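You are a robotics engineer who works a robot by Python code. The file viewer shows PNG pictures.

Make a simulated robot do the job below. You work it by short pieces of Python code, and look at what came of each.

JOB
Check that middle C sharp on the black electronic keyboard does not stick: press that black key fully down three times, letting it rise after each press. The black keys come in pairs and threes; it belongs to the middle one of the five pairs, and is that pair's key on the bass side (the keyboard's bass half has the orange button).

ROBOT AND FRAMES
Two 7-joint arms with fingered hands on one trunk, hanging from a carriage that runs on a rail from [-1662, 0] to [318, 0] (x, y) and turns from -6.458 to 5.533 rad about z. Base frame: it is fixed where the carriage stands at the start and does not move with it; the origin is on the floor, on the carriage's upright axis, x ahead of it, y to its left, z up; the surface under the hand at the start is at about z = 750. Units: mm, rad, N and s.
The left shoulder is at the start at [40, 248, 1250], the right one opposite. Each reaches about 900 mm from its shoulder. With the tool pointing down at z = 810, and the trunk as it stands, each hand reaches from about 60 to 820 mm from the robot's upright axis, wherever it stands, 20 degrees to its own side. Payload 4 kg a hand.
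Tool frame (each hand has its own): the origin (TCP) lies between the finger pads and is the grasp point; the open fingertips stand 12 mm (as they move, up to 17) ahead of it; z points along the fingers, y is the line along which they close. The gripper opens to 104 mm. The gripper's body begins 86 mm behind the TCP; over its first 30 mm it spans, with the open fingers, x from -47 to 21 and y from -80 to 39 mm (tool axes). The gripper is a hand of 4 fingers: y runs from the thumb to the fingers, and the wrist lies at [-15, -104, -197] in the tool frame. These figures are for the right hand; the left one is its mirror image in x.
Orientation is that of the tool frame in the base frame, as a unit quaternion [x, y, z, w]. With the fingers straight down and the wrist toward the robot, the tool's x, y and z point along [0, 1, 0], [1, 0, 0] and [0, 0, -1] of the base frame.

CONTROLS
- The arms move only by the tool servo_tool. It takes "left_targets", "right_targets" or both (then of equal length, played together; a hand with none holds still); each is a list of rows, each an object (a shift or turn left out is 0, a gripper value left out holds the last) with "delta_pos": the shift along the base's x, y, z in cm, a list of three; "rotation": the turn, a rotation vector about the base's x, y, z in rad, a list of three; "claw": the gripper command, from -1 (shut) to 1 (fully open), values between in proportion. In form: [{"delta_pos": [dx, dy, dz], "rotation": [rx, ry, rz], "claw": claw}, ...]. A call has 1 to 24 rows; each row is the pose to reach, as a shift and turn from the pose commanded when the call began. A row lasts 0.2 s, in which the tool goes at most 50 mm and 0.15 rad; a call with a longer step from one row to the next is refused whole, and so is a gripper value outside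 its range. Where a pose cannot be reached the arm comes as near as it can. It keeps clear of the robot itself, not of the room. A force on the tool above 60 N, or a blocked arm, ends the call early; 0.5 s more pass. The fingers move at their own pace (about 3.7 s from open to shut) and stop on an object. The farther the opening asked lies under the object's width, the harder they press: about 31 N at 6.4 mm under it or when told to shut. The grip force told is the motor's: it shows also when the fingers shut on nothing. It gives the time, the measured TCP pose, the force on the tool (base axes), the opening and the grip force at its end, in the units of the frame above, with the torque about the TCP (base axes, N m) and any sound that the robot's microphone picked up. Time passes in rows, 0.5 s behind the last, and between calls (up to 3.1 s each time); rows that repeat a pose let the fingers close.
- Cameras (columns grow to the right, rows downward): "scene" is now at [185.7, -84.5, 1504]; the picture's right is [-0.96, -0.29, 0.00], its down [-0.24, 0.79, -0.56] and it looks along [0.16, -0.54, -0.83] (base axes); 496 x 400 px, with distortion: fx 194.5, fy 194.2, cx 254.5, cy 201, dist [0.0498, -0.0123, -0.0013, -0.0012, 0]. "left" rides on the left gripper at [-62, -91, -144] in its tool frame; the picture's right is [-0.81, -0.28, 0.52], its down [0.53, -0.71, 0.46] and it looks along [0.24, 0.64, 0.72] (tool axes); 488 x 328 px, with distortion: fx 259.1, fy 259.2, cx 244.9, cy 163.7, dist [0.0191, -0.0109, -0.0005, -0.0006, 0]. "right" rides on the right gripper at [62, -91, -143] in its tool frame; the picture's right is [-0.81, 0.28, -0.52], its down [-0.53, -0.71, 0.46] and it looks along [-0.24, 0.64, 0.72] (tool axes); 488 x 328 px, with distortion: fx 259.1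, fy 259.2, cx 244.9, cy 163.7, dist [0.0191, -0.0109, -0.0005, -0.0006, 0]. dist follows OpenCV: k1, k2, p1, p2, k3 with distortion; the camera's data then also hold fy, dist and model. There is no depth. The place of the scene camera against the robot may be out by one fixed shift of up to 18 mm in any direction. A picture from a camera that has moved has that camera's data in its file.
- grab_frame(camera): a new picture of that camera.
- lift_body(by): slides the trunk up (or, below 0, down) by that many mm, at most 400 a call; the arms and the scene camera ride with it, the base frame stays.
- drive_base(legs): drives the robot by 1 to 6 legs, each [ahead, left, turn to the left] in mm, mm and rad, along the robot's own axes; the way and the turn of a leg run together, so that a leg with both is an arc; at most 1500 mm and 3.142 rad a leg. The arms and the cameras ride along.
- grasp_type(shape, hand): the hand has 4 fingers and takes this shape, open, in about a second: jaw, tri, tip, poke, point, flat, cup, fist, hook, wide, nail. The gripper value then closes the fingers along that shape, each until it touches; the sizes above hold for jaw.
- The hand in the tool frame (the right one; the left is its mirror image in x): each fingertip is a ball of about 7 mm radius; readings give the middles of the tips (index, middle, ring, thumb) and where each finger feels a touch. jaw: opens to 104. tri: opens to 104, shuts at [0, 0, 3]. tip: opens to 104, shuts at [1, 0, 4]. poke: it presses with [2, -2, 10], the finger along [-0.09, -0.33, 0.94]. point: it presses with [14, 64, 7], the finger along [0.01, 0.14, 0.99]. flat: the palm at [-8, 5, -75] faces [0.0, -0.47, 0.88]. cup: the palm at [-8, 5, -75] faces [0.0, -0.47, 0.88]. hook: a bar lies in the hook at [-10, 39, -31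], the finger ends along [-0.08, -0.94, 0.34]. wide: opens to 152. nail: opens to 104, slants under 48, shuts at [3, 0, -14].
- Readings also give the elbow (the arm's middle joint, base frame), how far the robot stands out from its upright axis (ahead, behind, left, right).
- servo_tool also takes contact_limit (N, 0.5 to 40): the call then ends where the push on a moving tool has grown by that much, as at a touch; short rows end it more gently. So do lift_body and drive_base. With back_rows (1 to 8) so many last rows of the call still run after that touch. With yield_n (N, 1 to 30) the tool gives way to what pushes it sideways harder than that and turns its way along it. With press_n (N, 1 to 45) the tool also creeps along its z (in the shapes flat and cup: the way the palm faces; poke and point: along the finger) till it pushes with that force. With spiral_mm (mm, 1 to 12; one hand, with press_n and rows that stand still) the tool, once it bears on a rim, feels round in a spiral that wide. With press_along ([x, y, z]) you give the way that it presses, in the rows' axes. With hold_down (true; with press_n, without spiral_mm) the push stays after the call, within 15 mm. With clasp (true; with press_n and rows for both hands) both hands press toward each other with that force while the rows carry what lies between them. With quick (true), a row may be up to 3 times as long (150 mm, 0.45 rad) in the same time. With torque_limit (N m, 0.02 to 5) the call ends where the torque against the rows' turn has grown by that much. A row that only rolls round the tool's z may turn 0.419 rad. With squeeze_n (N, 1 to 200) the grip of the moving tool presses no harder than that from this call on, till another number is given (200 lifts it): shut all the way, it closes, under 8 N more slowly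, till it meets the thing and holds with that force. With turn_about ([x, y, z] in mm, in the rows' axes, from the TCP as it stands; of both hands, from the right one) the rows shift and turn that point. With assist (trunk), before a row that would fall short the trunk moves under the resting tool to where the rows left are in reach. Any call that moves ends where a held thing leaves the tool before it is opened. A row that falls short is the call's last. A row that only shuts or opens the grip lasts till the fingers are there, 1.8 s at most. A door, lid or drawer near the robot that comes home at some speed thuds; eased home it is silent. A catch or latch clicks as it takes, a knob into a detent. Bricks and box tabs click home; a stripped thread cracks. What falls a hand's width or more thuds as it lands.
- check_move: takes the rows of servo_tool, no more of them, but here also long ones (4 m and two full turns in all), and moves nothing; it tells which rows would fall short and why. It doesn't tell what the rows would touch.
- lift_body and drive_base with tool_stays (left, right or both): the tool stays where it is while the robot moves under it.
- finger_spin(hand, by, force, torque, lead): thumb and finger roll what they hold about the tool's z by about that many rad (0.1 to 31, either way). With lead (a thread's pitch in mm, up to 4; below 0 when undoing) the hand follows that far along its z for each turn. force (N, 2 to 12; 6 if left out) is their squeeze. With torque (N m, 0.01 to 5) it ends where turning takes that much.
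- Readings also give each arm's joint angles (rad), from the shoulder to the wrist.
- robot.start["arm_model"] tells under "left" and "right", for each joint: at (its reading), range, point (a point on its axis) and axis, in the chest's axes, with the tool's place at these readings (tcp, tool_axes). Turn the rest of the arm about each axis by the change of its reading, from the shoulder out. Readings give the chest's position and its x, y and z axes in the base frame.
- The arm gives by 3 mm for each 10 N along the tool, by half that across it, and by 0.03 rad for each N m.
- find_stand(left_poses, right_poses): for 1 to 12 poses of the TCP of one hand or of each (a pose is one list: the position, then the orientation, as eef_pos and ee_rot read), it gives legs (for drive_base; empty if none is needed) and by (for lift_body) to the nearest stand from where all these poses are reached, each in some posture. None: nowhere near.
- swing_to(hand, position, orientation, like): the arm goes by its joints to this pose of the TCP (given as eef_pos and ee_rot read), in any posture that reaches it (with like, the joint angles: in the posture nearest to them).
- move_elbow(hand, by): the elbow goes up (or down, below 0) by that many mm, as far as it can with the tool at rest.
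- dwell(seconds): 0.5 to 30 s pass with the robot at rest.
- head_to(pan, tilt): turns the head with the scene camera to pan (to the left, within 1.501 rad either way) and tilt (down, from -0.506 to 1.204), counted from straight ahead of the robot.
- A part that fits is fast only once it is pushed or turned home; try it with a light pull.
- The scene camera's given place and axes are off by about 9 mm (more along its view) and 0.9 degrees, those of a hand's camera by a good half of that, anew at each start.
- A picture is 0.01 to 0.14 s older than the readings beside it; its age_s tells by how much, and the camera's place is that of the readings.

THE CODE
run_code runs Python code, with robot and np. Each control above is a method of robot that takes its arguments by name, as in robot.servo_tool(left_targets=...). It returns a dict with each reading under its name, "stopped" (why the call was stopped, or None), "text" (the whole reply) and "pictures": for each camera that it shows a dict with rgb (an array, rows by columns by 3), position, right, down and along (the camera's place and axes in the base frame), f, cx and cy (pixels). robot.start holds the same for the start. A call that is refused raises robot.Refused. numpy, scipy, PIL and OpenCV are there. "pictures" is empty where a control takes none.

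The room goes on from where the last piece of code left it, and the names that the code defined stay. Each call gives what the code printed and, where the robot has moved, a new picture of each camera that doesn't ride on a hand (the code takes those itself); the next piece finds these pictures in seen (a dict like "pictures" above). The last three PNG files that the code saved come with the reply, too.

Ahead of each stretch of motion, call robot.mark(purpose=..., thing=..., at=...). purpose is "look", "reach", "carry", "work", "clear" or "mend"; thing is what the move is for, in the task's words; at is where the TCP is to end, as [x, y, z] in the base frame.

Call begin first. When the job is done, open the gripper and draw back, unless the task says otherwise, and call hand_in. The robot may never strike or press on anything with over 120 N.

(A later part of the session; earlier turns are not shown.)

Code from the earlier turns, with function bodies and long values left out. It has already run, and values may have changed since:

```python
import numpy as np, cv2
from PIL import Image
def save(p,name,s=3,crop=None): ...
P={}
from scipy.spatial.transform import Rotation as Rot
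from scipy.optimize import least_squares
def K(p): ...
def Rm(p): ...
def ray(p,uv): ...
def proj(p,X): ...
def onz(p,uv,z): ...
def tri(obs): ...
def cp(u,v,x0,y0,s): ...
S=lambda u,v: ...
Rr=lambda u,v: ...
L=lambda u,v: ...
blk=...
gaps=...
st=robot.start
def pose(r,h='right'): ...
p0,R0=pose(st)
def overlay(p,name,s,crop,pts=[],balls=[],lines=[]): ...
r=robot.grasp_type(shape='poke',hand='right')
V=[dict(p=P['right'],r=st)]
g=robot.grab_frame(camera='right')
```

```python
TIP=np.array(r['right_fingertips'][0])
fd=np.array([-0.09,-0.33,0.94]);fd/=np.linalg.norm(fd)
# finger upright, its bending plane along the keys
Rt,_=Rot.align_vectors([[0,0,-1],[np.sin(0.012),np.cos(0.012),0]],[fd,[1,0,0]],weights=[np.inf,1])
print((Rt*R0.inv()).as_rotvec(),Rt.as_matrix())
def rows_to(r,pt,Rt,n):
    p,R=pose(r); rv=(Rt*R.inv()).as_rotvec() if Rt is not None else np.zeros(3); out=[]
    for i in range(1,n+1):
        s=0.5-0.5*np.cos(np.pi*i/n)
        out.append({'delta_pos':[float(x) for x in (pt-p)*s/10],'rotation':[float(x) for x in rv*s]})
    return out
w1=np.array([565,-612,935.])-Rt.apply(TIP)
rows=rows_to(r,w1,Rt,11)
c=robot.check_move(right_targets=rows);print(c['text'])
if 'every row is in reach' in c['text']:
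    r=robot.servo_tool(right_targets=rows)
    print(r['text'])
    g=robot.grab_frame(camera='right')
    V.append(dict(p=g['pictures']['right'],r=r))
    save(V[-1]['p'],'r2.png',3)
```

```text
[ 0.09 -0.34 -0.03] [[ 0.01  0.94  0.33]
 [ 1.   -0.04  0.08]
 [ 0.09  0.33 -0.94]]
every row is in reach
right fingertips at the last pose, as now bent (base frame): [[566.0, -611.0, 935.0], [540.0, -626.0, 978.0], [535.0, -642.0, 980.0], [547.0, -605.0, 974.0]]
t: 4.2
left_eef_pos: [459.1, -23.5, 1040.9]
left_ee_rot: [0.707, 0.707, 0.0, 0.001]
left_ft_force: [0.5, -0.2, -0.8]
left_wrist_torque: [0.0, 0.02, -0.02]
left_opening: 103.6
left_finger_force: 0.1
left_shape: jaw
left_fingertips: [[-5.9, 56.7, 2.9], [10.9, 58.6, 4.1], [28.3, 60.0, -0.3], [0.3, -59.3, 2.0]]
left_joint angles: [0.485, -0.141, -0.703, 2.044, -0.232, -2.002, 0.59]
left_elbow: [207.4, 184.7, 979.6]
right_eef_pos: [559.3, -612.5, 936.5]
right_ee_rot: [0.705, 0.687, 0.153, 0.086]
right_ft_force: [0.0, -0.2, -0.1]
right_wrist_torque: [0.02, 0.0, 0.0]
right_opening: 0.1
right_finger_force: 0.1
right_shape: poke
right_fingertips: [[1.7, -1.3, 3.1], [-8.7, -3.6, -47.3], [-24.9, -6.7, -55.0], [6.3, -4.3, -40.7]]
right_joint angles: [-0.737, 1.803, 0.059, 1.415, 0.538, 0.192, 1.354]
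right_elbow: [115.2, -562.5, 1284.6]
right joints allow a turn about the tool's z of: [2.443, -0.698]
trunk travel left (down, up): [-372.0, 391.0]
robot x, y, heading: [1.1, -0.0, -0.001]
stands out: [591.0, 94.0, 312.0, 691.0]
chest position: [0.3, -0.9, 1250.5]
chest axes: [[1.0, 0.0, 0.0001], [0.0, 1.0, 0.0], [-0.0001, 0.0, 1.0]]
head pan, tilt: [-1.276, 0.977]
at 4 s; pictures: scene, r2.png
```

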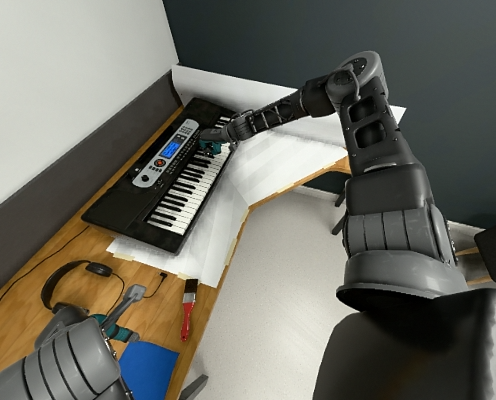

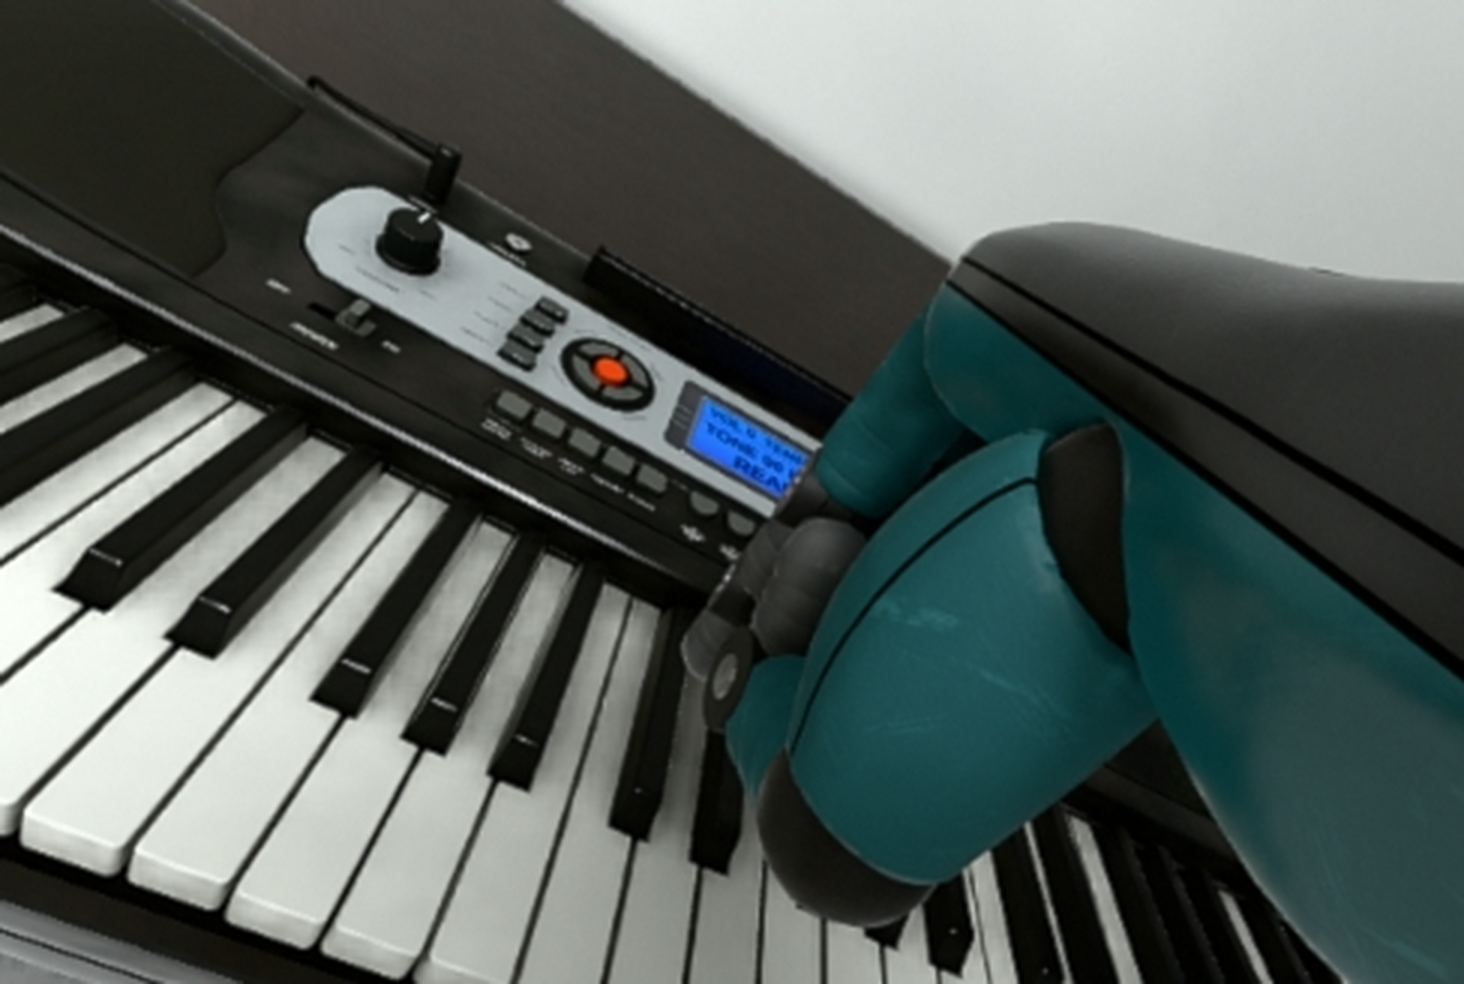

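```python
TIP=np.array(r['right_fingertips'][0])
p2,R2=pose(r)
print({k:v for k,v in V[2]['p'].items() if k!='rgb'})
overlay(V[2]['p'],'a.png',10,(150,180,270,300),balls=[(p2+R2.apply(TIP),7)],pts=[[582,-627,855]])
overlay(V[2]['p'],'b.png',8,(0,160,180,328))
overlay(V[2]['p'],'c.png',8,(80,20,260,170))
```

```text
{'position': array([ 424.2, -559.9, 1047.2]), 'right': array([ 0.08, -0.86,  0.5 ]), 'down': array([-0.53, -0.46, -0.71]), 'along': array([ 0.85, -0.21, -0.49]), 'f': 259.1, 'cx': 244.9, 'cy': 163.7, 'fy': 259.2, 'dist': array([ 0.02, -0.01, -0.  , -0.  ,  0.  ]), 'model': 'radial', 'age_s': 0.127}
at 4 s; pictures: a.png, b.png, c.png
```

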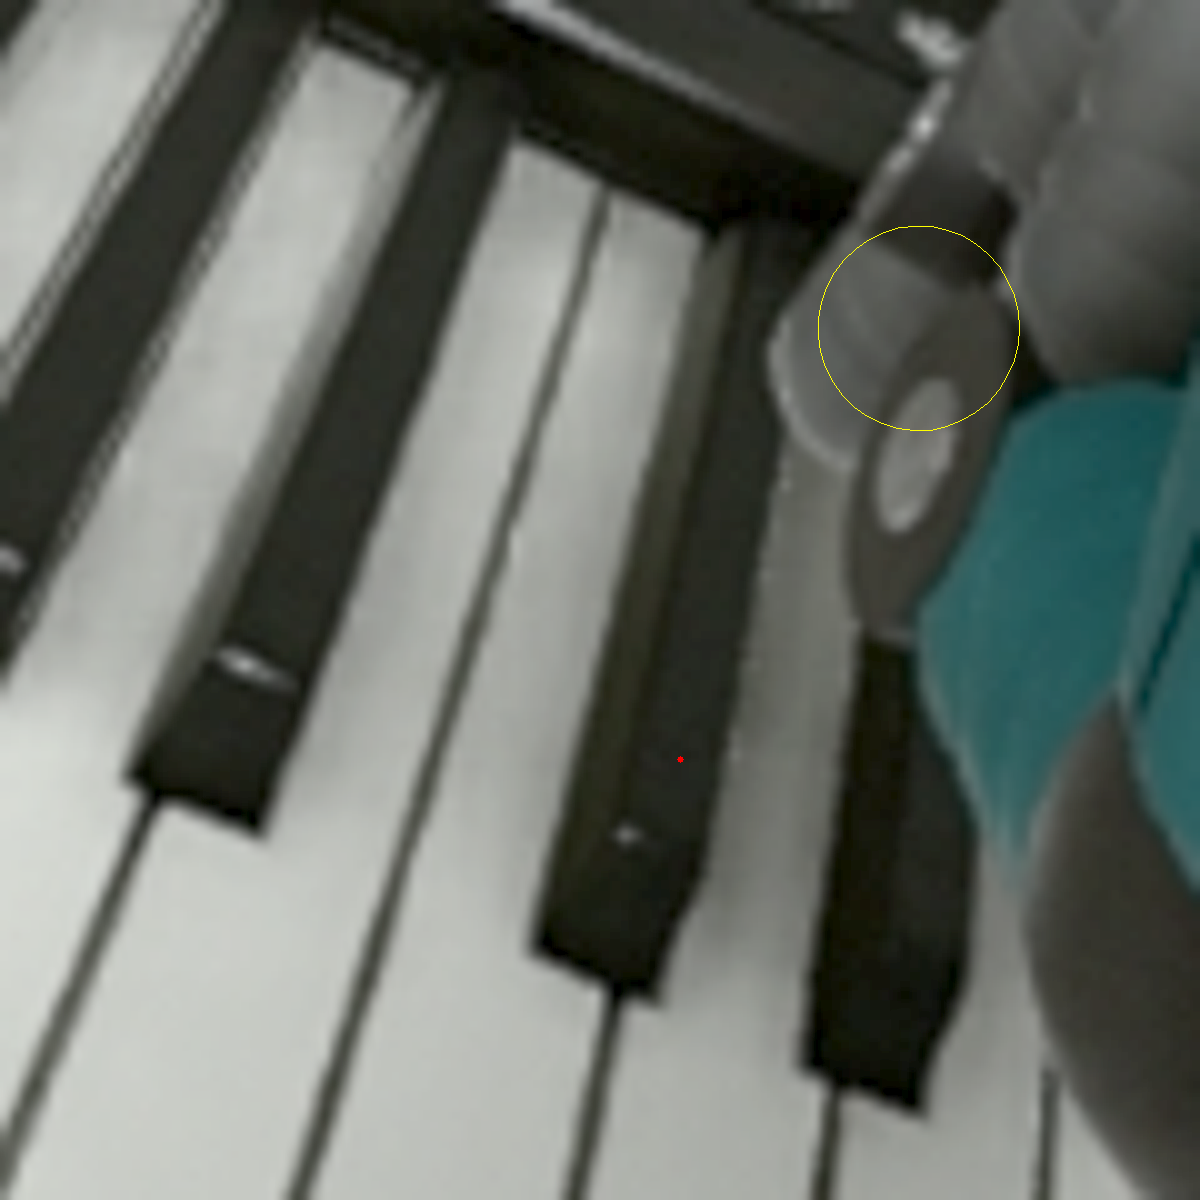

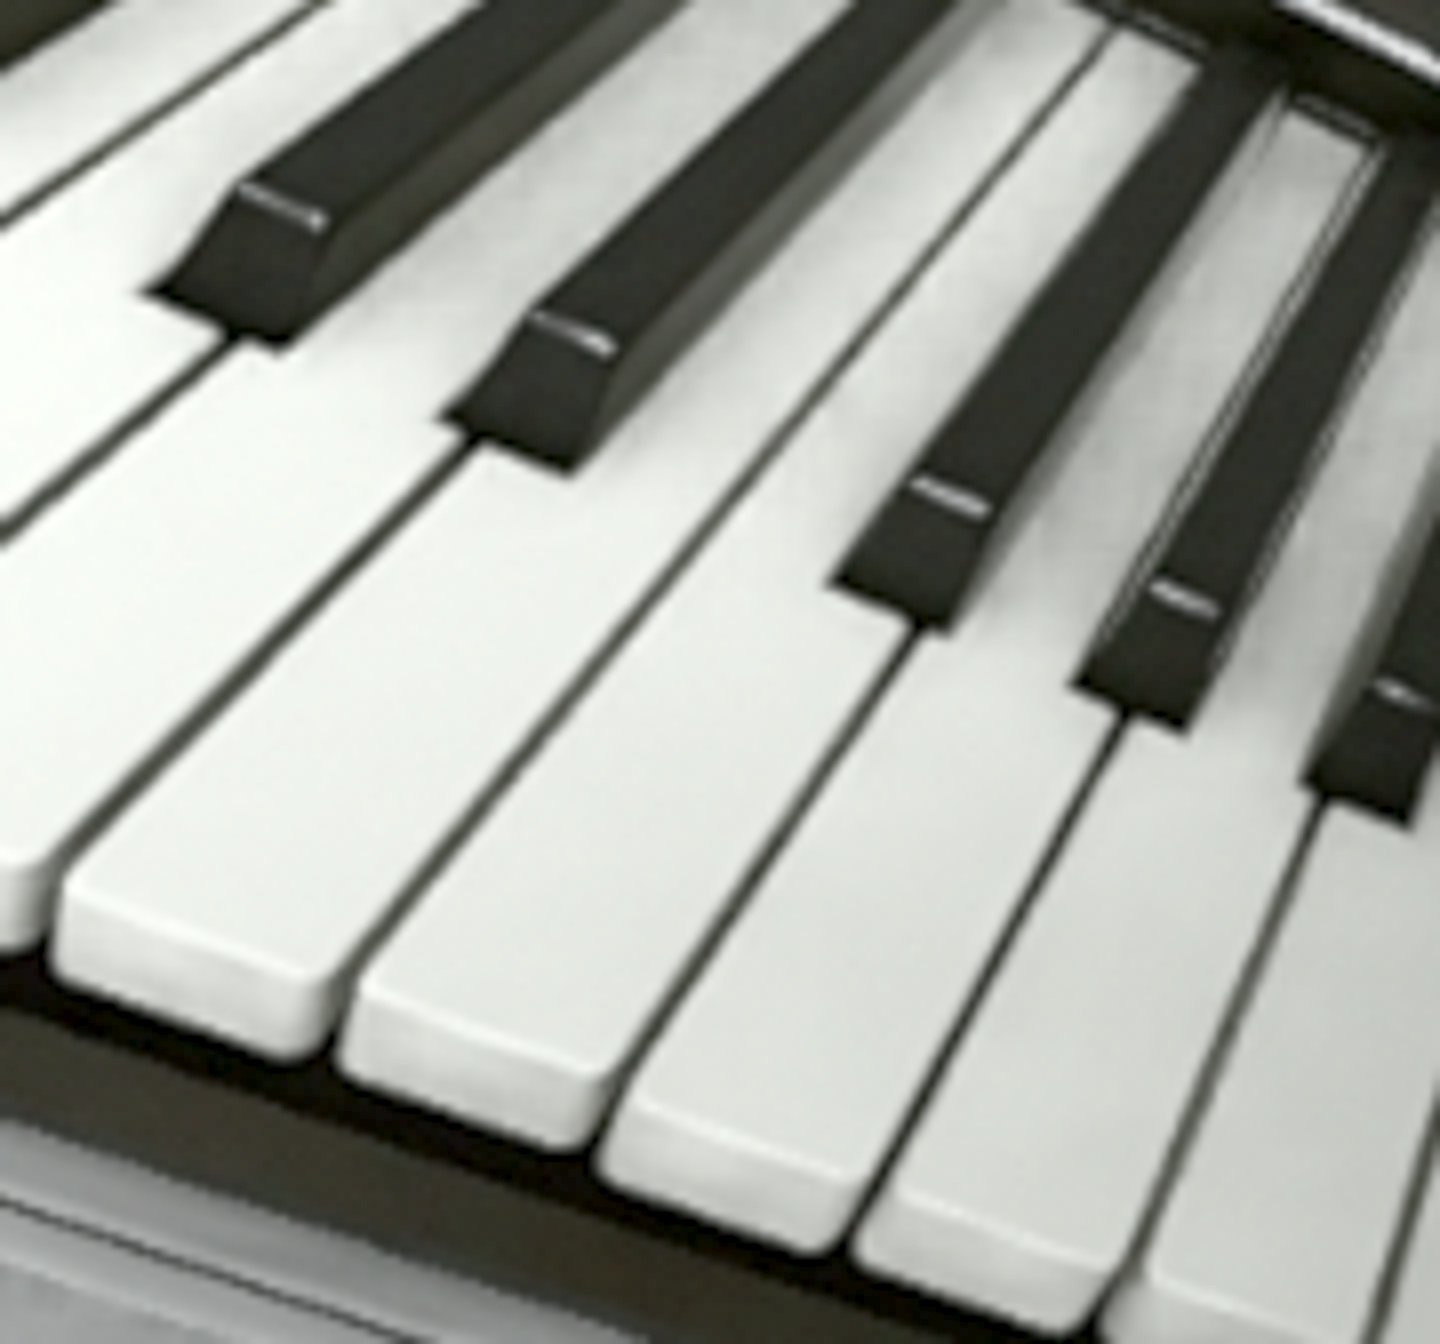

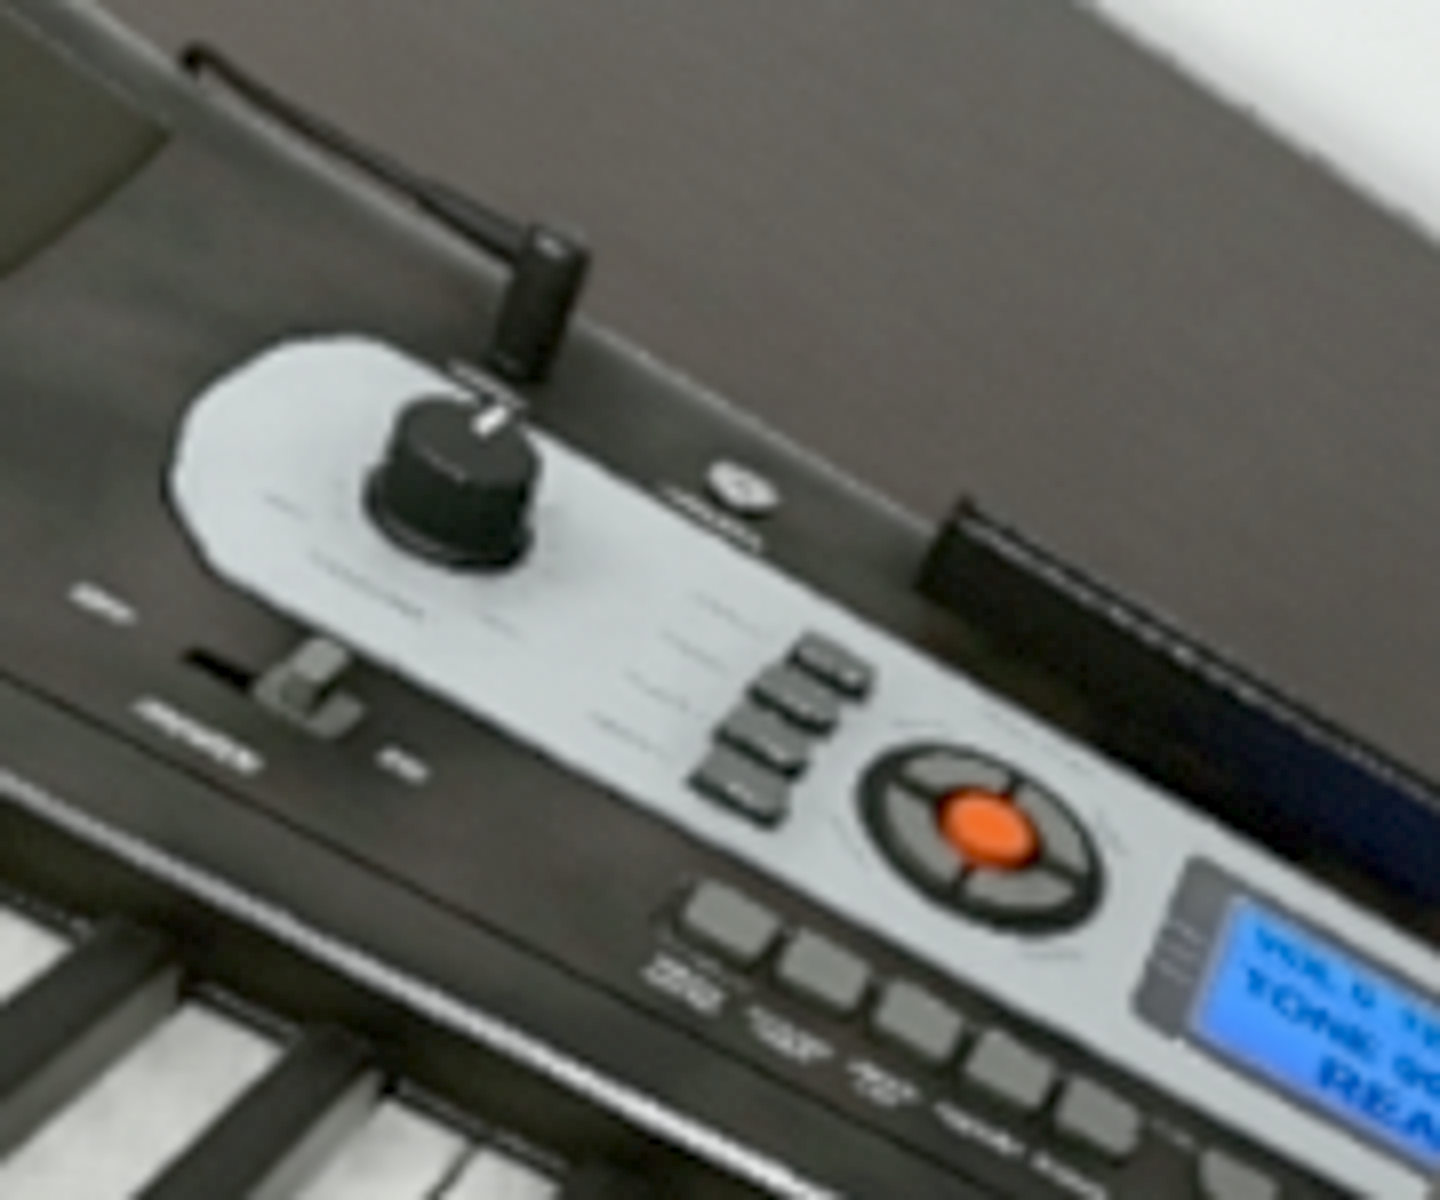

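```python
g=robot.grab_frame(camera='right'); pn=g['pictures']['right']
print('changed',np.abs(pn['rgb'].astype(float)-V[2]['p']['rgb']).mean(),pn['position'], list(g.keys()))
V[2]['p_old']=V[2]['p'];V[2]['p']=pn
B=lambda u,v:cp(u,v,0,160,8); A=lambda u,v:cp(u,v,150,180,10); Cc=lambda u,v:cp(u,v,80,20,8)
man=[]
for k,l,rr in [(0,(290,413),(346,455)),(1,(414,502),(472,542)),(2,(581,616),(636,655)),(3,(688,689),(742,725)),(4,(792,763),(843,796)),(5,(939,863),(990,897)),(6,(1046,935),(1089,966)),(7,(1183,1028),(1226,1060))]:
    man+=[(0,k,-1,0,Rr(*l)),(0,k,1,0,Rr(*rr))]
for k,l,rr,tl,tr in [(5,(140,293),(279,355),(241,185),(323,222)),(6,(438,419),(573,477),(533,314),(614,350)),(7,(826,584),(951,638),(912,481),(989,512)),(8,(1068,686),(1187,738),(1151,584),(1221,613)),(9,(1298,783),(1411,832),(1374,684),(1440,711))]:
    man+=[(2,k,-1,0,B(*l)),(2,k,1,0,B(*rr)),(2,k,-1,1,B(*tl)),(2,k,1,1,B(*tr))]
man+=[(2,10,-1,0,A(529,948)),(2,10,1,0,A(661,1006)),(2,10,-1,1,A(622,832)),(2,10,1,1,A(702,866)),(2,11,-1,0,A(799,1065)),(2,11,1,0,A(925,1118))]
man+=[(0,0,0,1,Rr(355,387)),(0,1,0,1,Rr(477,469)),(0,2,0,1,Rr(644,585)),(0,3,0,1,Rr(748,658))]
ties=[[(0,Rr(1237,224)),(2,Cc(489,421))],[(0,Rr(1333,220)),(2,Cc(742,486))],[(0,Rr(1047,365)),(2,Cc(102,603))],[(0,Rr(1190,476)),(2,Cc(403,764))],[(0,Rr(1104,461)),(2,Cc(200,738))]]
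names=['ox','oy','oz','yaw','pitch','p','c0','c1','c2','c3','c4','wn','wt','vt','h','tx','ty','tz','rx','ry','rz']
x0=np.array([573,-290,845,-0.012,0,22.5,20,47,87,112.5,138,13,9,6,10,0,0,0,0,0,0.])
def kb(x,uvw):
    uvw=np.atleast_2d(uvw)
    return x[:3]+(Rot.from_rotvec([0,0,x[3]])*Rot.from_rotvec([0,x[4],0])).apply(np.c_[uvw[:,1],-uvw[:,0],uvw[:,2]])
def uc(x,k): return (k//5)*7*x[5]+x[6+k%5]
def cam(x,i):
    p=dict(V[i]['p']); M=Rm(p)
    p['position']=p['position']+M.T@x[15:18]
    M=Rot.from_rotvec(x[18:21]).as_matrix()@M
    p['right'],p['down'],p['along']=M
    return p
def mp(x,k,s,t): return kb(x,[uc(x,k)+s*(x[12] if t else x[11])/2,x[13]*t,x[14]*t])
def res0(x):
    C={i:cam(x,i) for i in range(len(V))}
    o=[(proj(C[i],mp(x,k,s,t))[0]-uv)/0.35 for i,k,s,t,uv in man]
    for t in ties:
        X,_=tri([(C[i],uv) for i,uv in t]); o+=[(proj(C[i],X)[0]-uv)/0.35 for i,uv in t]
    o+=[x[15:18]/3.5,x[18:21]/0.006,[x[4]/0.004],[(x[9]-5*x[5])/0.3]]
    return np.concatenate(o)
sol=least_squares(res0,x0,x_scale='jac');x=sol.x
sd=np.sqrt(np.diag(np.linalg.inv(sol.jac.T@sol.jac)))
for n,a,b in zip(names,x,sd): print(n,round(a,4),round(b,4))
print('rms',np.sqrt(np.mean(sol.fun**2)),'key top front',mp(x,10,0,1))
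overlay(cam(x,2),'a.png',12,(200,170,290,250),balls=[(p2+R2.apply(t),7) for t in r['right_fingertips']])
overlay(cam(x,0),'b.png',6,(180,100,330,328),balls=[(p0+R0.apply(t),7) for t in st['right_fingertips']])
```

```text
changed 5.954453635212581 [ 424.2 -559.9 1047.2] ['stopped', 'text', 'taken', 'pictures']
ox 571.0274 3.483
oy -292.8011 3.6121
oz 843.6078 3.3016
yaw -0.0071 0.0044
pitch -0.0 0.004
p 22.3864 0.063
c0 19.7467 0.3657
c1 47.4951 0.3848
c2 86.2145 0.4251
c3 111.932 0.435
c4 137.6073 0.5276
wn 13.0936 0.138
wt 7.8641 0.1606
vt 7.4991 0.2742
h 10.0924 0.3673
tx -1.7348 3.316
ty -3.7348 2.7916
tz 5.9895 2.779
rx 0.0112 0.004
ry 0.0004 0.0031
rz 0.0061 0.0038
rms 0.5935665107173586 key top front [[ 576.16 -626.    853.7 ]]
at 4 s; pictures: a.png, b.png
```

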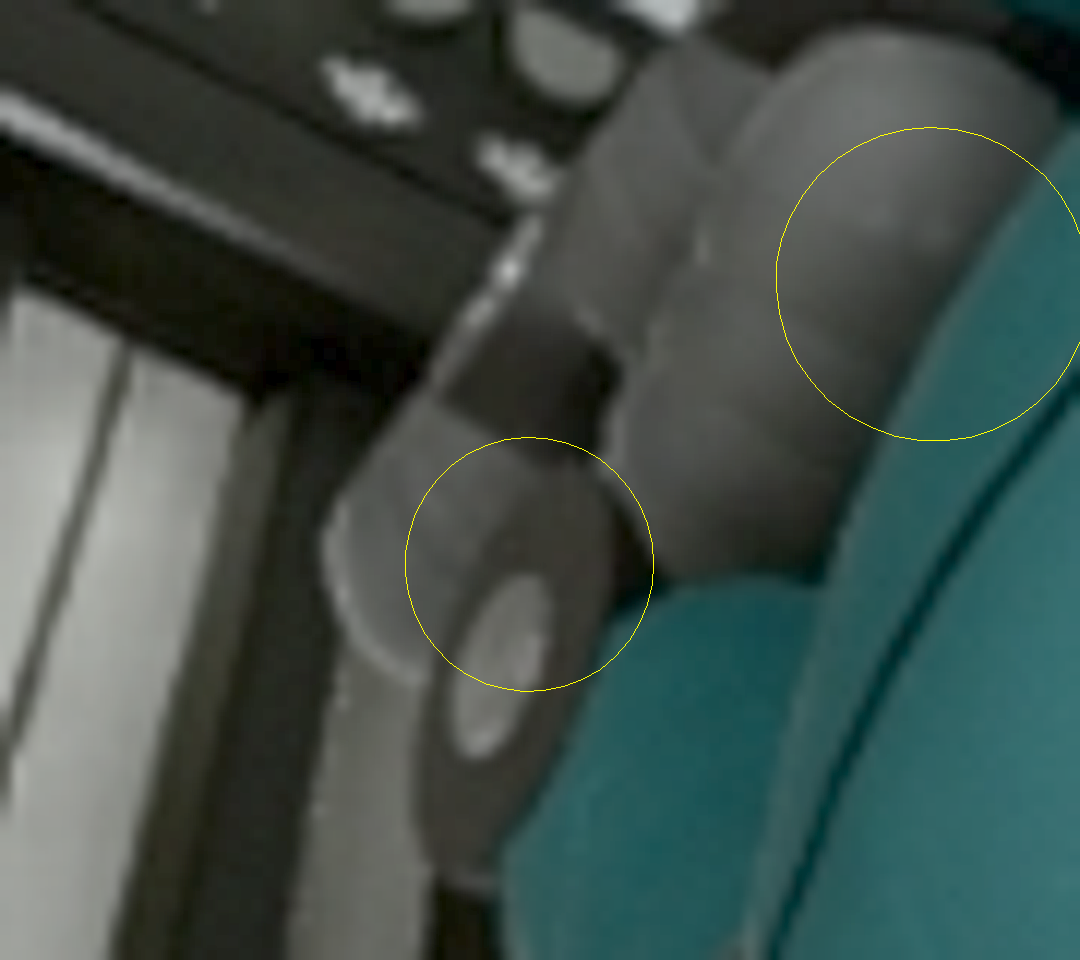

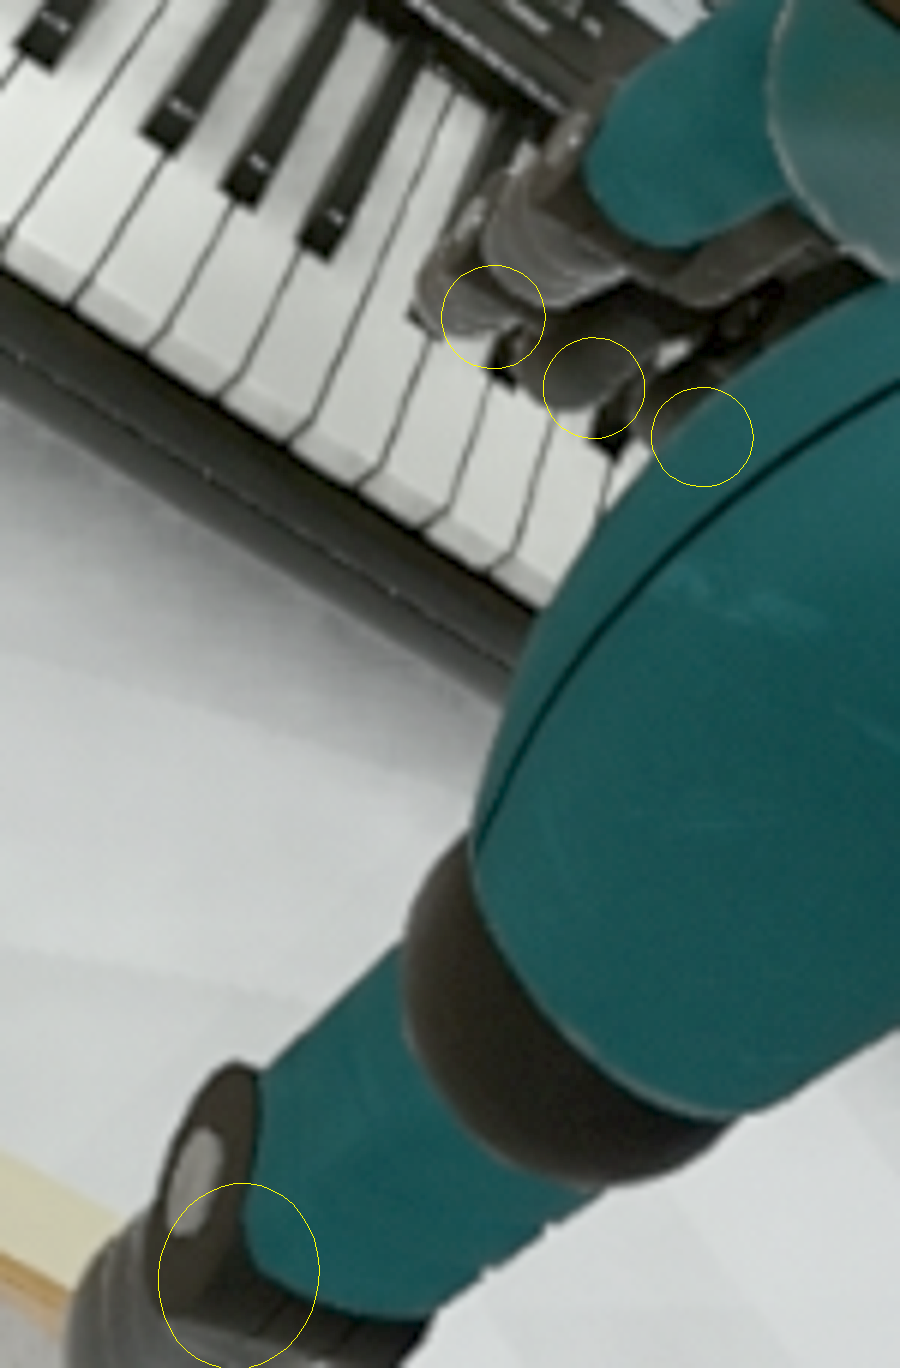

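```python
def gray(p): return cv2.cvtColor(p['rgb'],cv2.COLOR_RGB2GRAY)
pts=np.array([m[4] for m in man if m[0]==2],np.float32)
q,_,_=cv2.calcOpticalFlowPyrLK(gray(V[2]['p_old']),gray(V[2]['p']),pts[:,None],None,winSize=(15,15))
print('shift old->new',(q[:,0]-pts).mean(0),(q[:,0]-pts).std(0))
sh=(q[:,0]-pts)
j=0
for n,m in enumerate(man):
    if m[0]==2: man[n]=m[:4]+(tuple(np.array(m[4])+sh.mean(0)),); j+=1
for t in ties: t[1]=(2,tuple(np.array(t[1][1])+sh.mean(0)))
O1=lambda u,v:cp(u,v,230,100,10)
tips=[(0,0,O1(275,478),0.9),(0,1,O1(443,602),0.9),(0,2,O1(624,685),1.5),(2,0,cp(452,558,200,170,12),0.9),(0,3,cp(165,1335,180,100,6),5)]
def tipw(i,f):
    p,R=pose(V[i]['r']); return p+R.apply(V[i]['r']['right_fingertips'][f])
def res1(x):
    return np.concatenate([res0(x)]+[(proj(cam(x,i),tipw(i,f))[0]-uv)/s for i,f,uv,s in tips])
def solve(fn,x):
    sol=least_squares(fn,x,x_scale='jac');x=sol.x
    Cv=np.linalg.inv(sol.jac.T@sol.jac);sd=np.sqrt(np.diag(Cv))
    print(' | '.join(f'{n} {a:.4f}±{b:.4f}' for n,a,b in zip(names,x,sd)))
    f=lambda x:kb(x,[uc(x,10),24,x[14]])[0]
    J=np.array([(f(x+1e-5*e)-f(x))/1e-5 for e in np.eye(len(x))]).T
    print('rms',np.sqrt(np.mean(sol.fun**2)),'press point',f(x),'±',np.sqrt(np.diag(J@Cv@J.T)))
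    return x,sol
x,sol=solve(res1,x); print(sol.fun[-10:])
overlay(cam(x,2),'a.png',12,(200,170,290,290),balls=[(p2+R2.apply(t),7) for t in r['right_fingertips']],lines=[(kb(x,[uc(x,10)+s*x[12]/2,x[13],x[14]]),kb(x,[uc(x,10)+s*x[12]/2,80,x[14]])) for s in (-1,1)])
overlay(cam(x,0),'b.png',6,(180,100,330,328),balls=[(p0+R0.apply(t),7) for t in st['right_fingertips']])
pl,Rl=pose(st,'left')
overlay(P['left'],'c.png',6,(160,100,310,328),balls=[(pl+Rl.apply(t),7) for t in st['left_fingertips']])
```

```text
shift old->new [-0.04  0.09] [0.13 0.11]
ox 575.7997±1.8535 | oy -299.0429±0.8193 | oz 839.6178±1.3586 | yaw -0.0041±0.0031 | pitch 0.0000±0.0040 | p 22.4281±0.0464 | c0 19.8243±0.3604 | c1 47.6131±0.3694 | c2 86.3795±0.3908 | c3 112.1405±0.3793 | c4 137.8690±0.4570 | wn 13.1162±0.1362 | wt 7.8770±0.1603 | vt 7.4748±0.2733 | h 10.1407±0.3662 | tx 2.3416±0.4668 | ty 0.0387±0.7553 | tz 13.1575±1.8964 | rx 0.0063±0.0030 | ry -0.0011±0.0018 | rz 0.0073±0.0031
rms 0.6857182630190742 press point [ 598.44 -632.96  849.76] ± [1.95 0.82 1.34]
[-0.3   1.27  0.38  1.3   0.63  0.89 -0.4  -1.96  0.39 -1.55]
at 4 s; pictures: a.png, b.png, c.png
```

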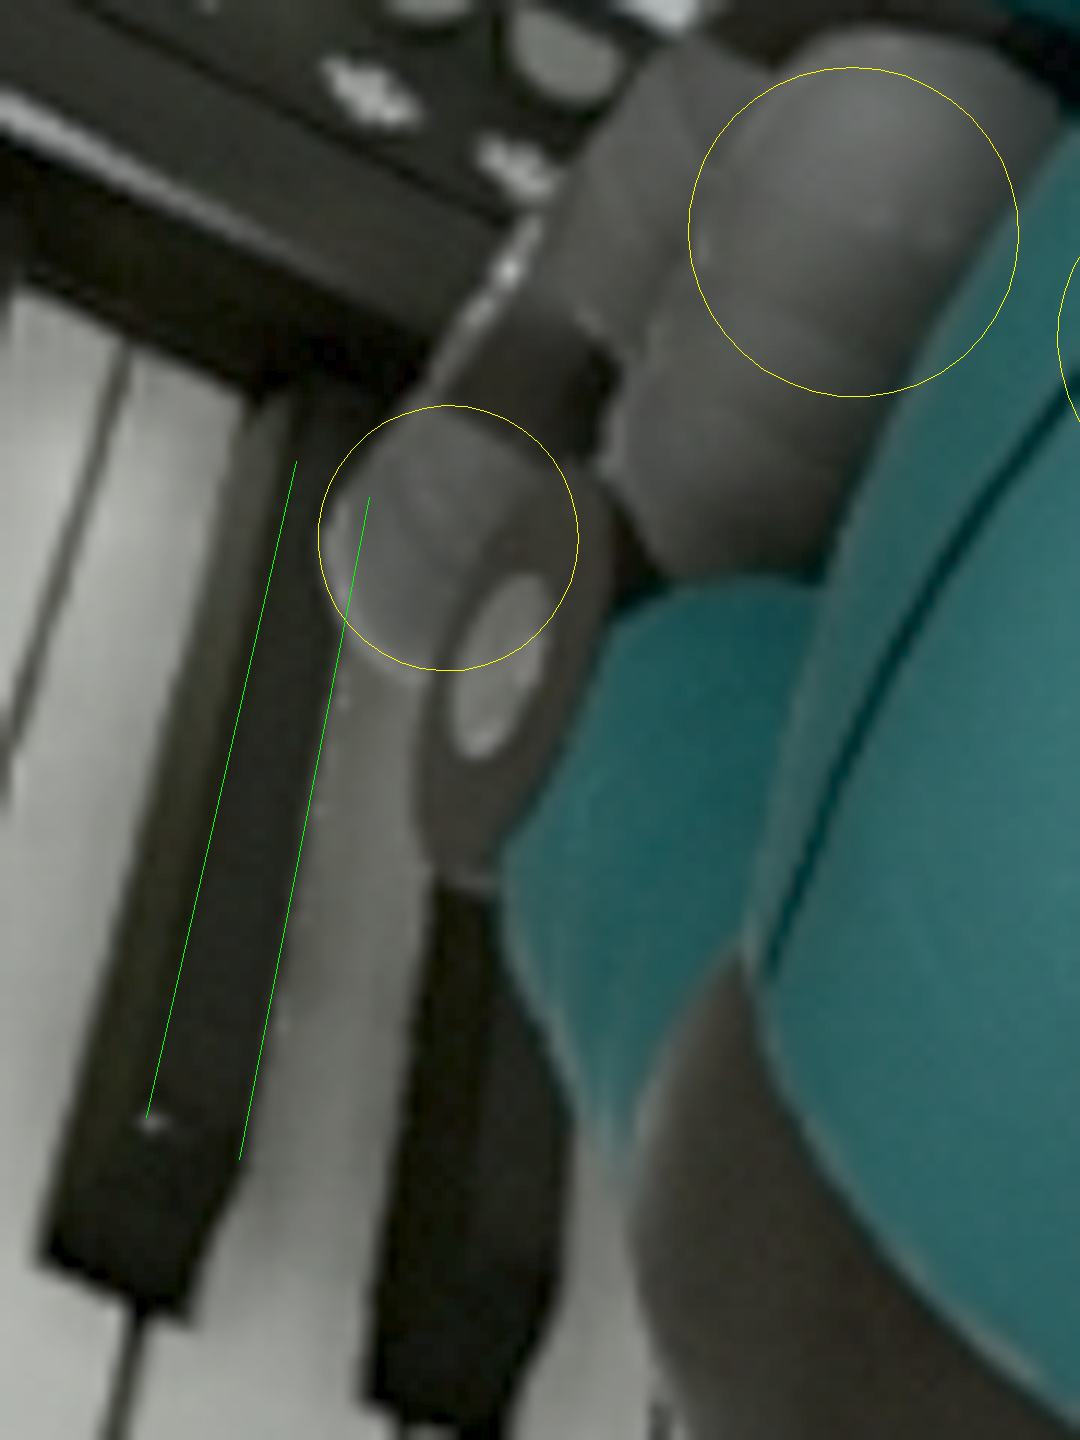

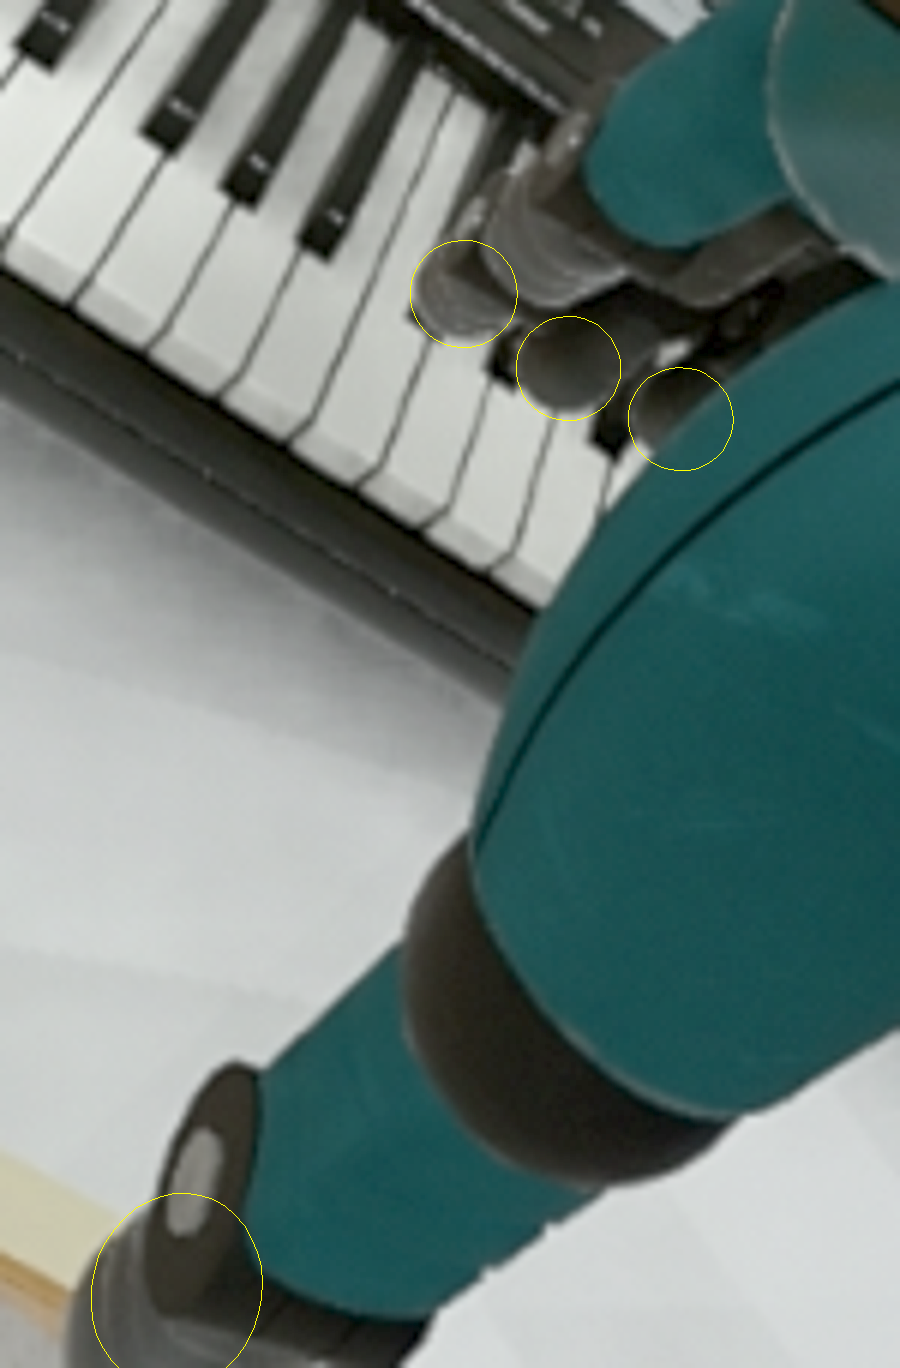

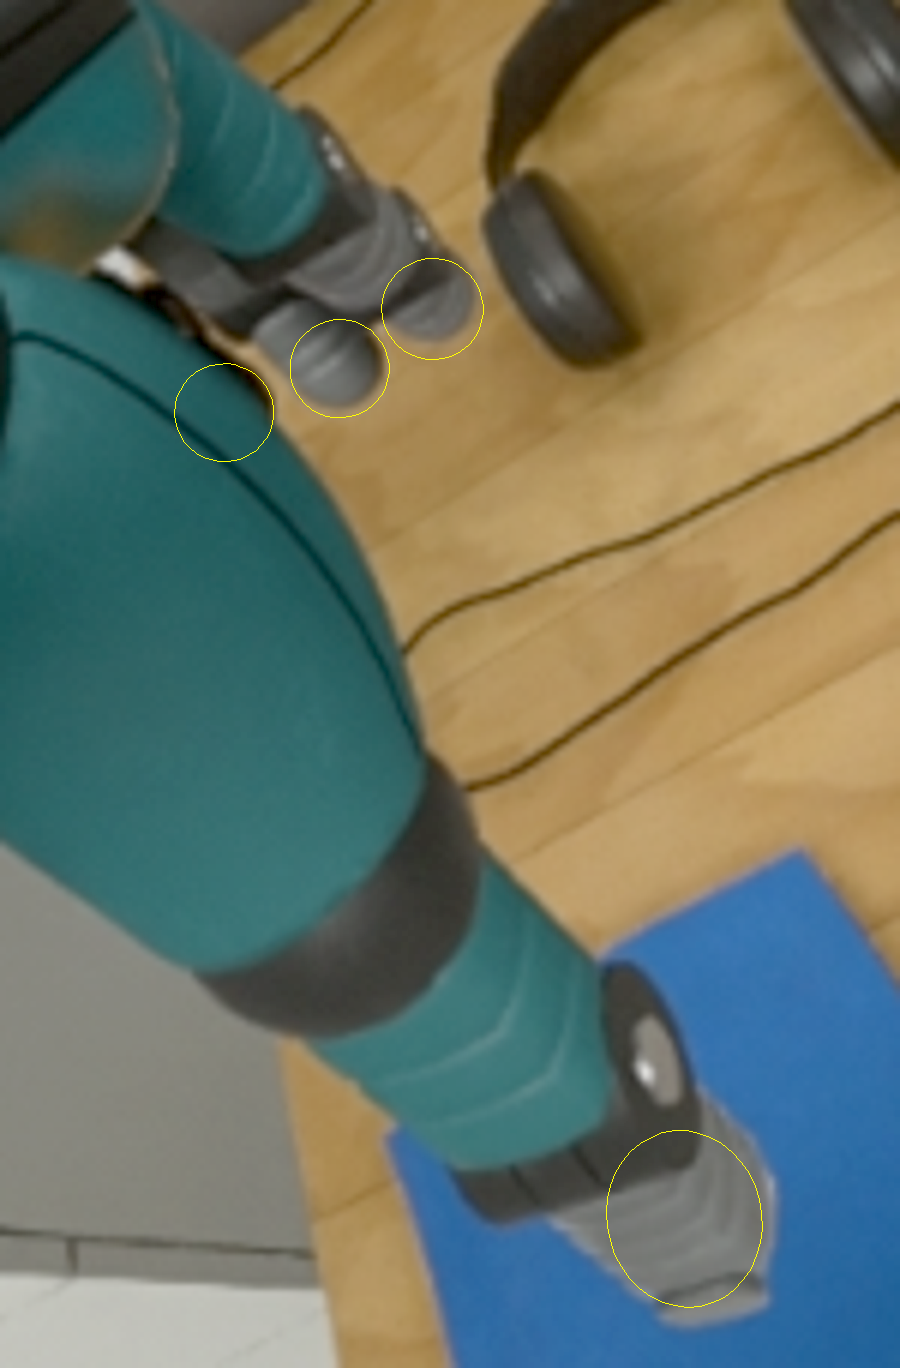

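```python
Rt2=Rot.from_rotvec([0,0,0.28])*Rt
w2=np.array([598,-633,869.])-Rt2.apply(TIP)
rows=rows_to(r,w2,Rt2,7)
c=robot.check_move(right_targets=rows+[{'delta_pos':list(np.array(rows[-1]['delta_pos'])+[0,0,-3]),'rotation':rows[-1]['rotation']}]);print(c['text'])
if 'every row is in reach' in c['text']:
    robot.mark(purpose='reach',thing='middle C sharp key of the black electronic keyboard',at=[float(v) for v in w2])
    r=robot.servo_tool(right_targets=rows)
    print('\n'.join(l for l in r['text'].split('\n') if not l.startswith('left')))
    g=robot.grab_frame(camera='right')
    V.append(dict(p=g['pictures']['right'],r=r))
    save(V[-1]['p'],'r3.png',3)
    print(w2,tipw(3,0))
    overlay(cam(x,3),'a.png',8,(130,160,300,328),balls=[(tipw(3,0),7)],lines=[(kb(x,[uc(x,10)+s*x[12]/2,x[13],x[14]]),kb(x,[uc(x,10)+s*x[12]/2,80,x[14]])) for s in (-1,1)])
    overlay(cam(x,3),'b.png',8,(0,100,170,280))
```

```text
right hand would fall short: row 4, 5, 6, 7, 8 (row 4: joint 1 at its end (1 is at the shoulder); short by 7.0 mm and 0.017 rad; another posture of the arm reaches the last pose; with assist the robot looks for a place from which the rows are in reach)
right fingertips at the last pose, as now bent (base frame): [[597.0, -633.0, 840.0], [582.0, -653.0, 885.0], [581.0, -670.0, 890.0], [580.0, -637.0, 881.0]]
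at 4 s; pictures: scene
```

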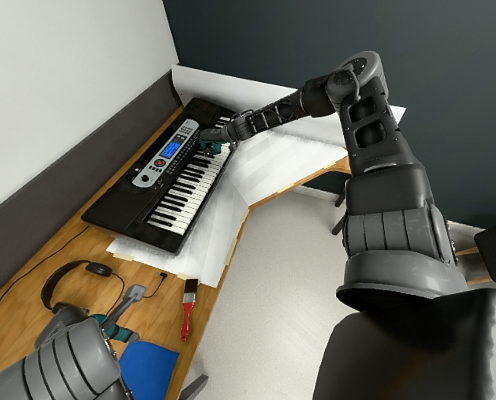

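```python
for yaw in [0.2,0.1,0,-0.1]:
  for tl in [0,0.1]:
    Rq=Rot.from_rotvec([0,0,yaw])*Rot.from_rotvec([0,-tl,0])*Rt
    w2=np.array([598,-633,869.])-Rq.apply(TIP)
    rows=rows_to(r,w2,Rq,7)
    ex=[{'delta_pos':list(np.array(rows[-1]['delta_pos'])+[0,0,-d]),'rotation':rows[-1]['rotation']} for d in (1,2,3,4,5,6,7)]
    c=robot.check_move(right_targets=rows+ex);print(yaw,tl,c['text'].split('\n')[0])
```

```text
0.2 0 right hand would fall short: row 4, 5, 6, 7, 8, 9, 10, 11, 12, 13, 14 (row 4: joint 1 at its end (1 is at the shoulder); short by 3.0 mm and 0.0 rad; another posture of the arm reaches the last pose; with assist the robot looks for a place from which the rows are in reach)
0.2 0.1 right hand would fall short: row 4, 5, 6, 7, 8, 9, 10, 11, 12, 13, 14 (row 4: joint 1 at its end (1 is at the shoulder); short by 4.0 mm and 0.017 rad; another posture of the arm reaches the last pose; with assist the robot looks for a place from which the rows are in reach)
0.1 0 right hand would fall short: row 5, 6, 7, 8, 9, 10, 11, 12, 13, 14 (row 5: joint 1 at its end (1 is at the shoulder); short by 13.0 mm and 0.017 rad; another posture of the arm reaches the last pose; with assist the robot looks for a place from which the rows are in reach)
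0.1 0.1 right hand would fall short: row 5, 6, 7, 8, 9, 10, 11, 12, 13, 14 (row 5: joint 1 at its end (1 is at the shoulder); short by 15.0 mm and 0.017 rad; another posture of the arm reaches the last pose; with assist the robot looks for a place from which the rows are in reach)
0 0 right hand would fall short: row 5, 6, 7, 8, 9, 10, 11, 12, 13, 14 (row 5: joint 1 at its end (1 is at the shoulder); short by 7.0 mm and 0.0 rad; another posture of the arm reaches the last pose; with assist the robot looks for a place from which the rows are in reach)
0 0.1 right hand would fall short: row 5, 6, 7, 8, 9, 10, 11, 12, 13, 14 (row 5: joint 1 at its end (1 is at the shoulder); short by 11.0 mm and 0.017 rad; another posture of the arm reaches the last pose; with assist the robot looks for a place from which the rows are in reach)
-0.1 0 right hand would fall short: row 6, 7, 8, 9, 10, 11, 12, 13, 14 (row 6: joint 1 at its end (1 is at the shoulder); short by 12.0 mm and 0.017 rad; another posture of the arm reaches the last pose; with assist the robot looks for a place from which the rows are in reach)
-0.1 0.1 right hand would fall short: row 5, 6, 7, 8, 9, 10, 11, 12, 13, 14 (row 5: joint 1 at its end (1 is at the shoulder); short by 5.0 mm and 0.0 rad; another posture of the arm reaches the last pose; with assist the robot looks for a place from which the rows are in reach)
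at 4 s; pictures: scene
```

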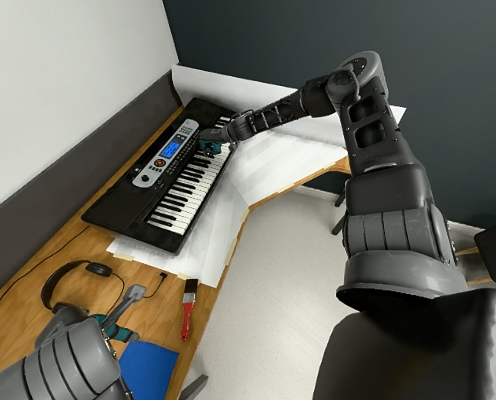

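```python
am=st['arm_model']['right']; ch=np.array(r['chest position'])
def fk(q):
    Rc=Rot.identity(); t=np.zeros(3); el=None
    for i in range(7):
        a=np.array(am['axis'][i]);a/=np.linalg.norm(a);pt=np.array(am['point'][i])
        if i==3: el=Rc.apply(pt)+t
        Ri=Rot.from_rotvec(a*(q[i]-am['at'][i])); ti=pt-Ri.apply(pt)
        t=Rc.apply(ti)+t; Rc=Rc*Ri
    return Rc.apply(am['tcp'])+t+ch,Rc*Rot.from_matrix(np.array(am['tool_axes']).T),el+ch
q=np.array(r['right_joint angles']); print(fk(q)[0],fk(q)[2],r['right_eef_pos'])
def ik(p,R,ez,q0):
    def f(q):
        a,b,e=fk(q); return np.r_[a-p,300*(b*R.inv()).as_rotvec(),0.1*(e[2]-ez)]
    s=least_squares(f,q0); return s.x,np.abs(s.fun).max()
qq=q
for ez in range(1280,1000,-40):
    qq,e=ik(p2,R2,ez,qq); print('here',ez,qq,round(e,2),fk(qq)[2])
for yaw in (0,0.28):
    Rq=Rot.from_rotvec([0,0,yaw])*Rt; w=np.array([598,-633,848.])-Rq.apply(TIP)
    qq=ik(p2,R2,1150,q)[0]
    for ez in range(1220,980,-40):
        qq,e=ik(w,Rq,ez,qq); print(yaw,ez,qq,round(e,2),fk(qq)[2])
```

```text
[ 557.89 -614.7   936.11] [ 114.44 -564.57 1286.54] [559.3, -612.5, 936.5]
here 1280 [-0.75  1.78  0.11  1.42  0.4   0.18  1.46] 0.0 [ 109.95 -566.27 1280.  ]
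here 1240 [-1.38  1.63  0.91  1.42 -0.62  0.19  2.3 ] 0.0 [  85.12 -571.91 1240.  ]
here 1200 [-3.17  1.7   2.86  1.42 -1.14  0.3   2.66] 0.0 [  68.62 -569.99 1200.  ]
here 1160 [-3.28  1.84  3.12  1.42 -1.41  0.43  2.77] 0.0 [  59.05 -561.8  1160.  ]
here 1120 [-3.25  1.99  3.26  1.42 -1.59  0.57  2.79] 0.0 [  56.24 -547.48 1120.  ]
here 1080 [-3.2   2.14  3.38  1.42 -1.76  0.71  2.77] 0.0 [  61.07 -526.25 1080.  ]
here 1040 [-3.11  2.31  3.51  1.42 -1.92  0.87  2.71] 0.0 [  76.45 -495.45 1040.  ]
0 1220 [-1.63  1.98  0.75  1.    0.81  0.35  1.17] 0.0 [ 186.01 -539.19 1220.  ]
0 1180 [-2.13  1.89  1.56  1.   -0.06  0.28  1.72] 0.0 [ 152.38 -547.07 1180.  ]
0 1140 [-2.58  1.95  2.28  1.   -0.79  0.35  2.17] 0.0 [ 132.71 -541.62 1140.  ]
0 1100 [-2.8   2.08  2.76  1.   -1.26  0.48  2.36] 0.0 [ 123.6  -526.09 1100.  ]
0 1060 [-2.87  2.26  3.12  1.   -1.61  0.64  2.41] 0.0 [ 126.21 -499.38 1060.  ]
0 1020 [-2.81  2.5   3.52  1.   -2.    0.87  2.33] 0.0 [ 151.27 -451.22 1020.  ]
0.28 1220 [-1.65  2.3   0.06  0.65  1.3   0.92  1.2 ] 1.7 [ 255.2  -489.65 1203.03]
0.28 1180 [-1.88  2.08  1.02  0.64  0.38  0.75  1.41] 0.0 [ 207.8  -519.81 1180.  ]
0.28 1140 [-2.31  2.07  1.99  0.64 -0.43  0.75  1.69] 0.0 [ 181.49 -521.44 1140.  ]
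0.28 1100 [-2.55  2.2   2.75  0.64 -1.1   0.87  1.86] 0.0 [ 175.82 -504.63 1100.  ]
0.28 1060 [-2.51  2.53  3.71  0.64 -2.1   1.17  1.85] 0.0 [ 212.12 -450.3  1060.  ]
0.28 1020 [-2.5   2.55  3.78  0.65 -2.17  1.19  1.84] 3.8 [ 215.57 -445.32 1057.95]
at 4 s; pictures: none, as the robot has not moved
```

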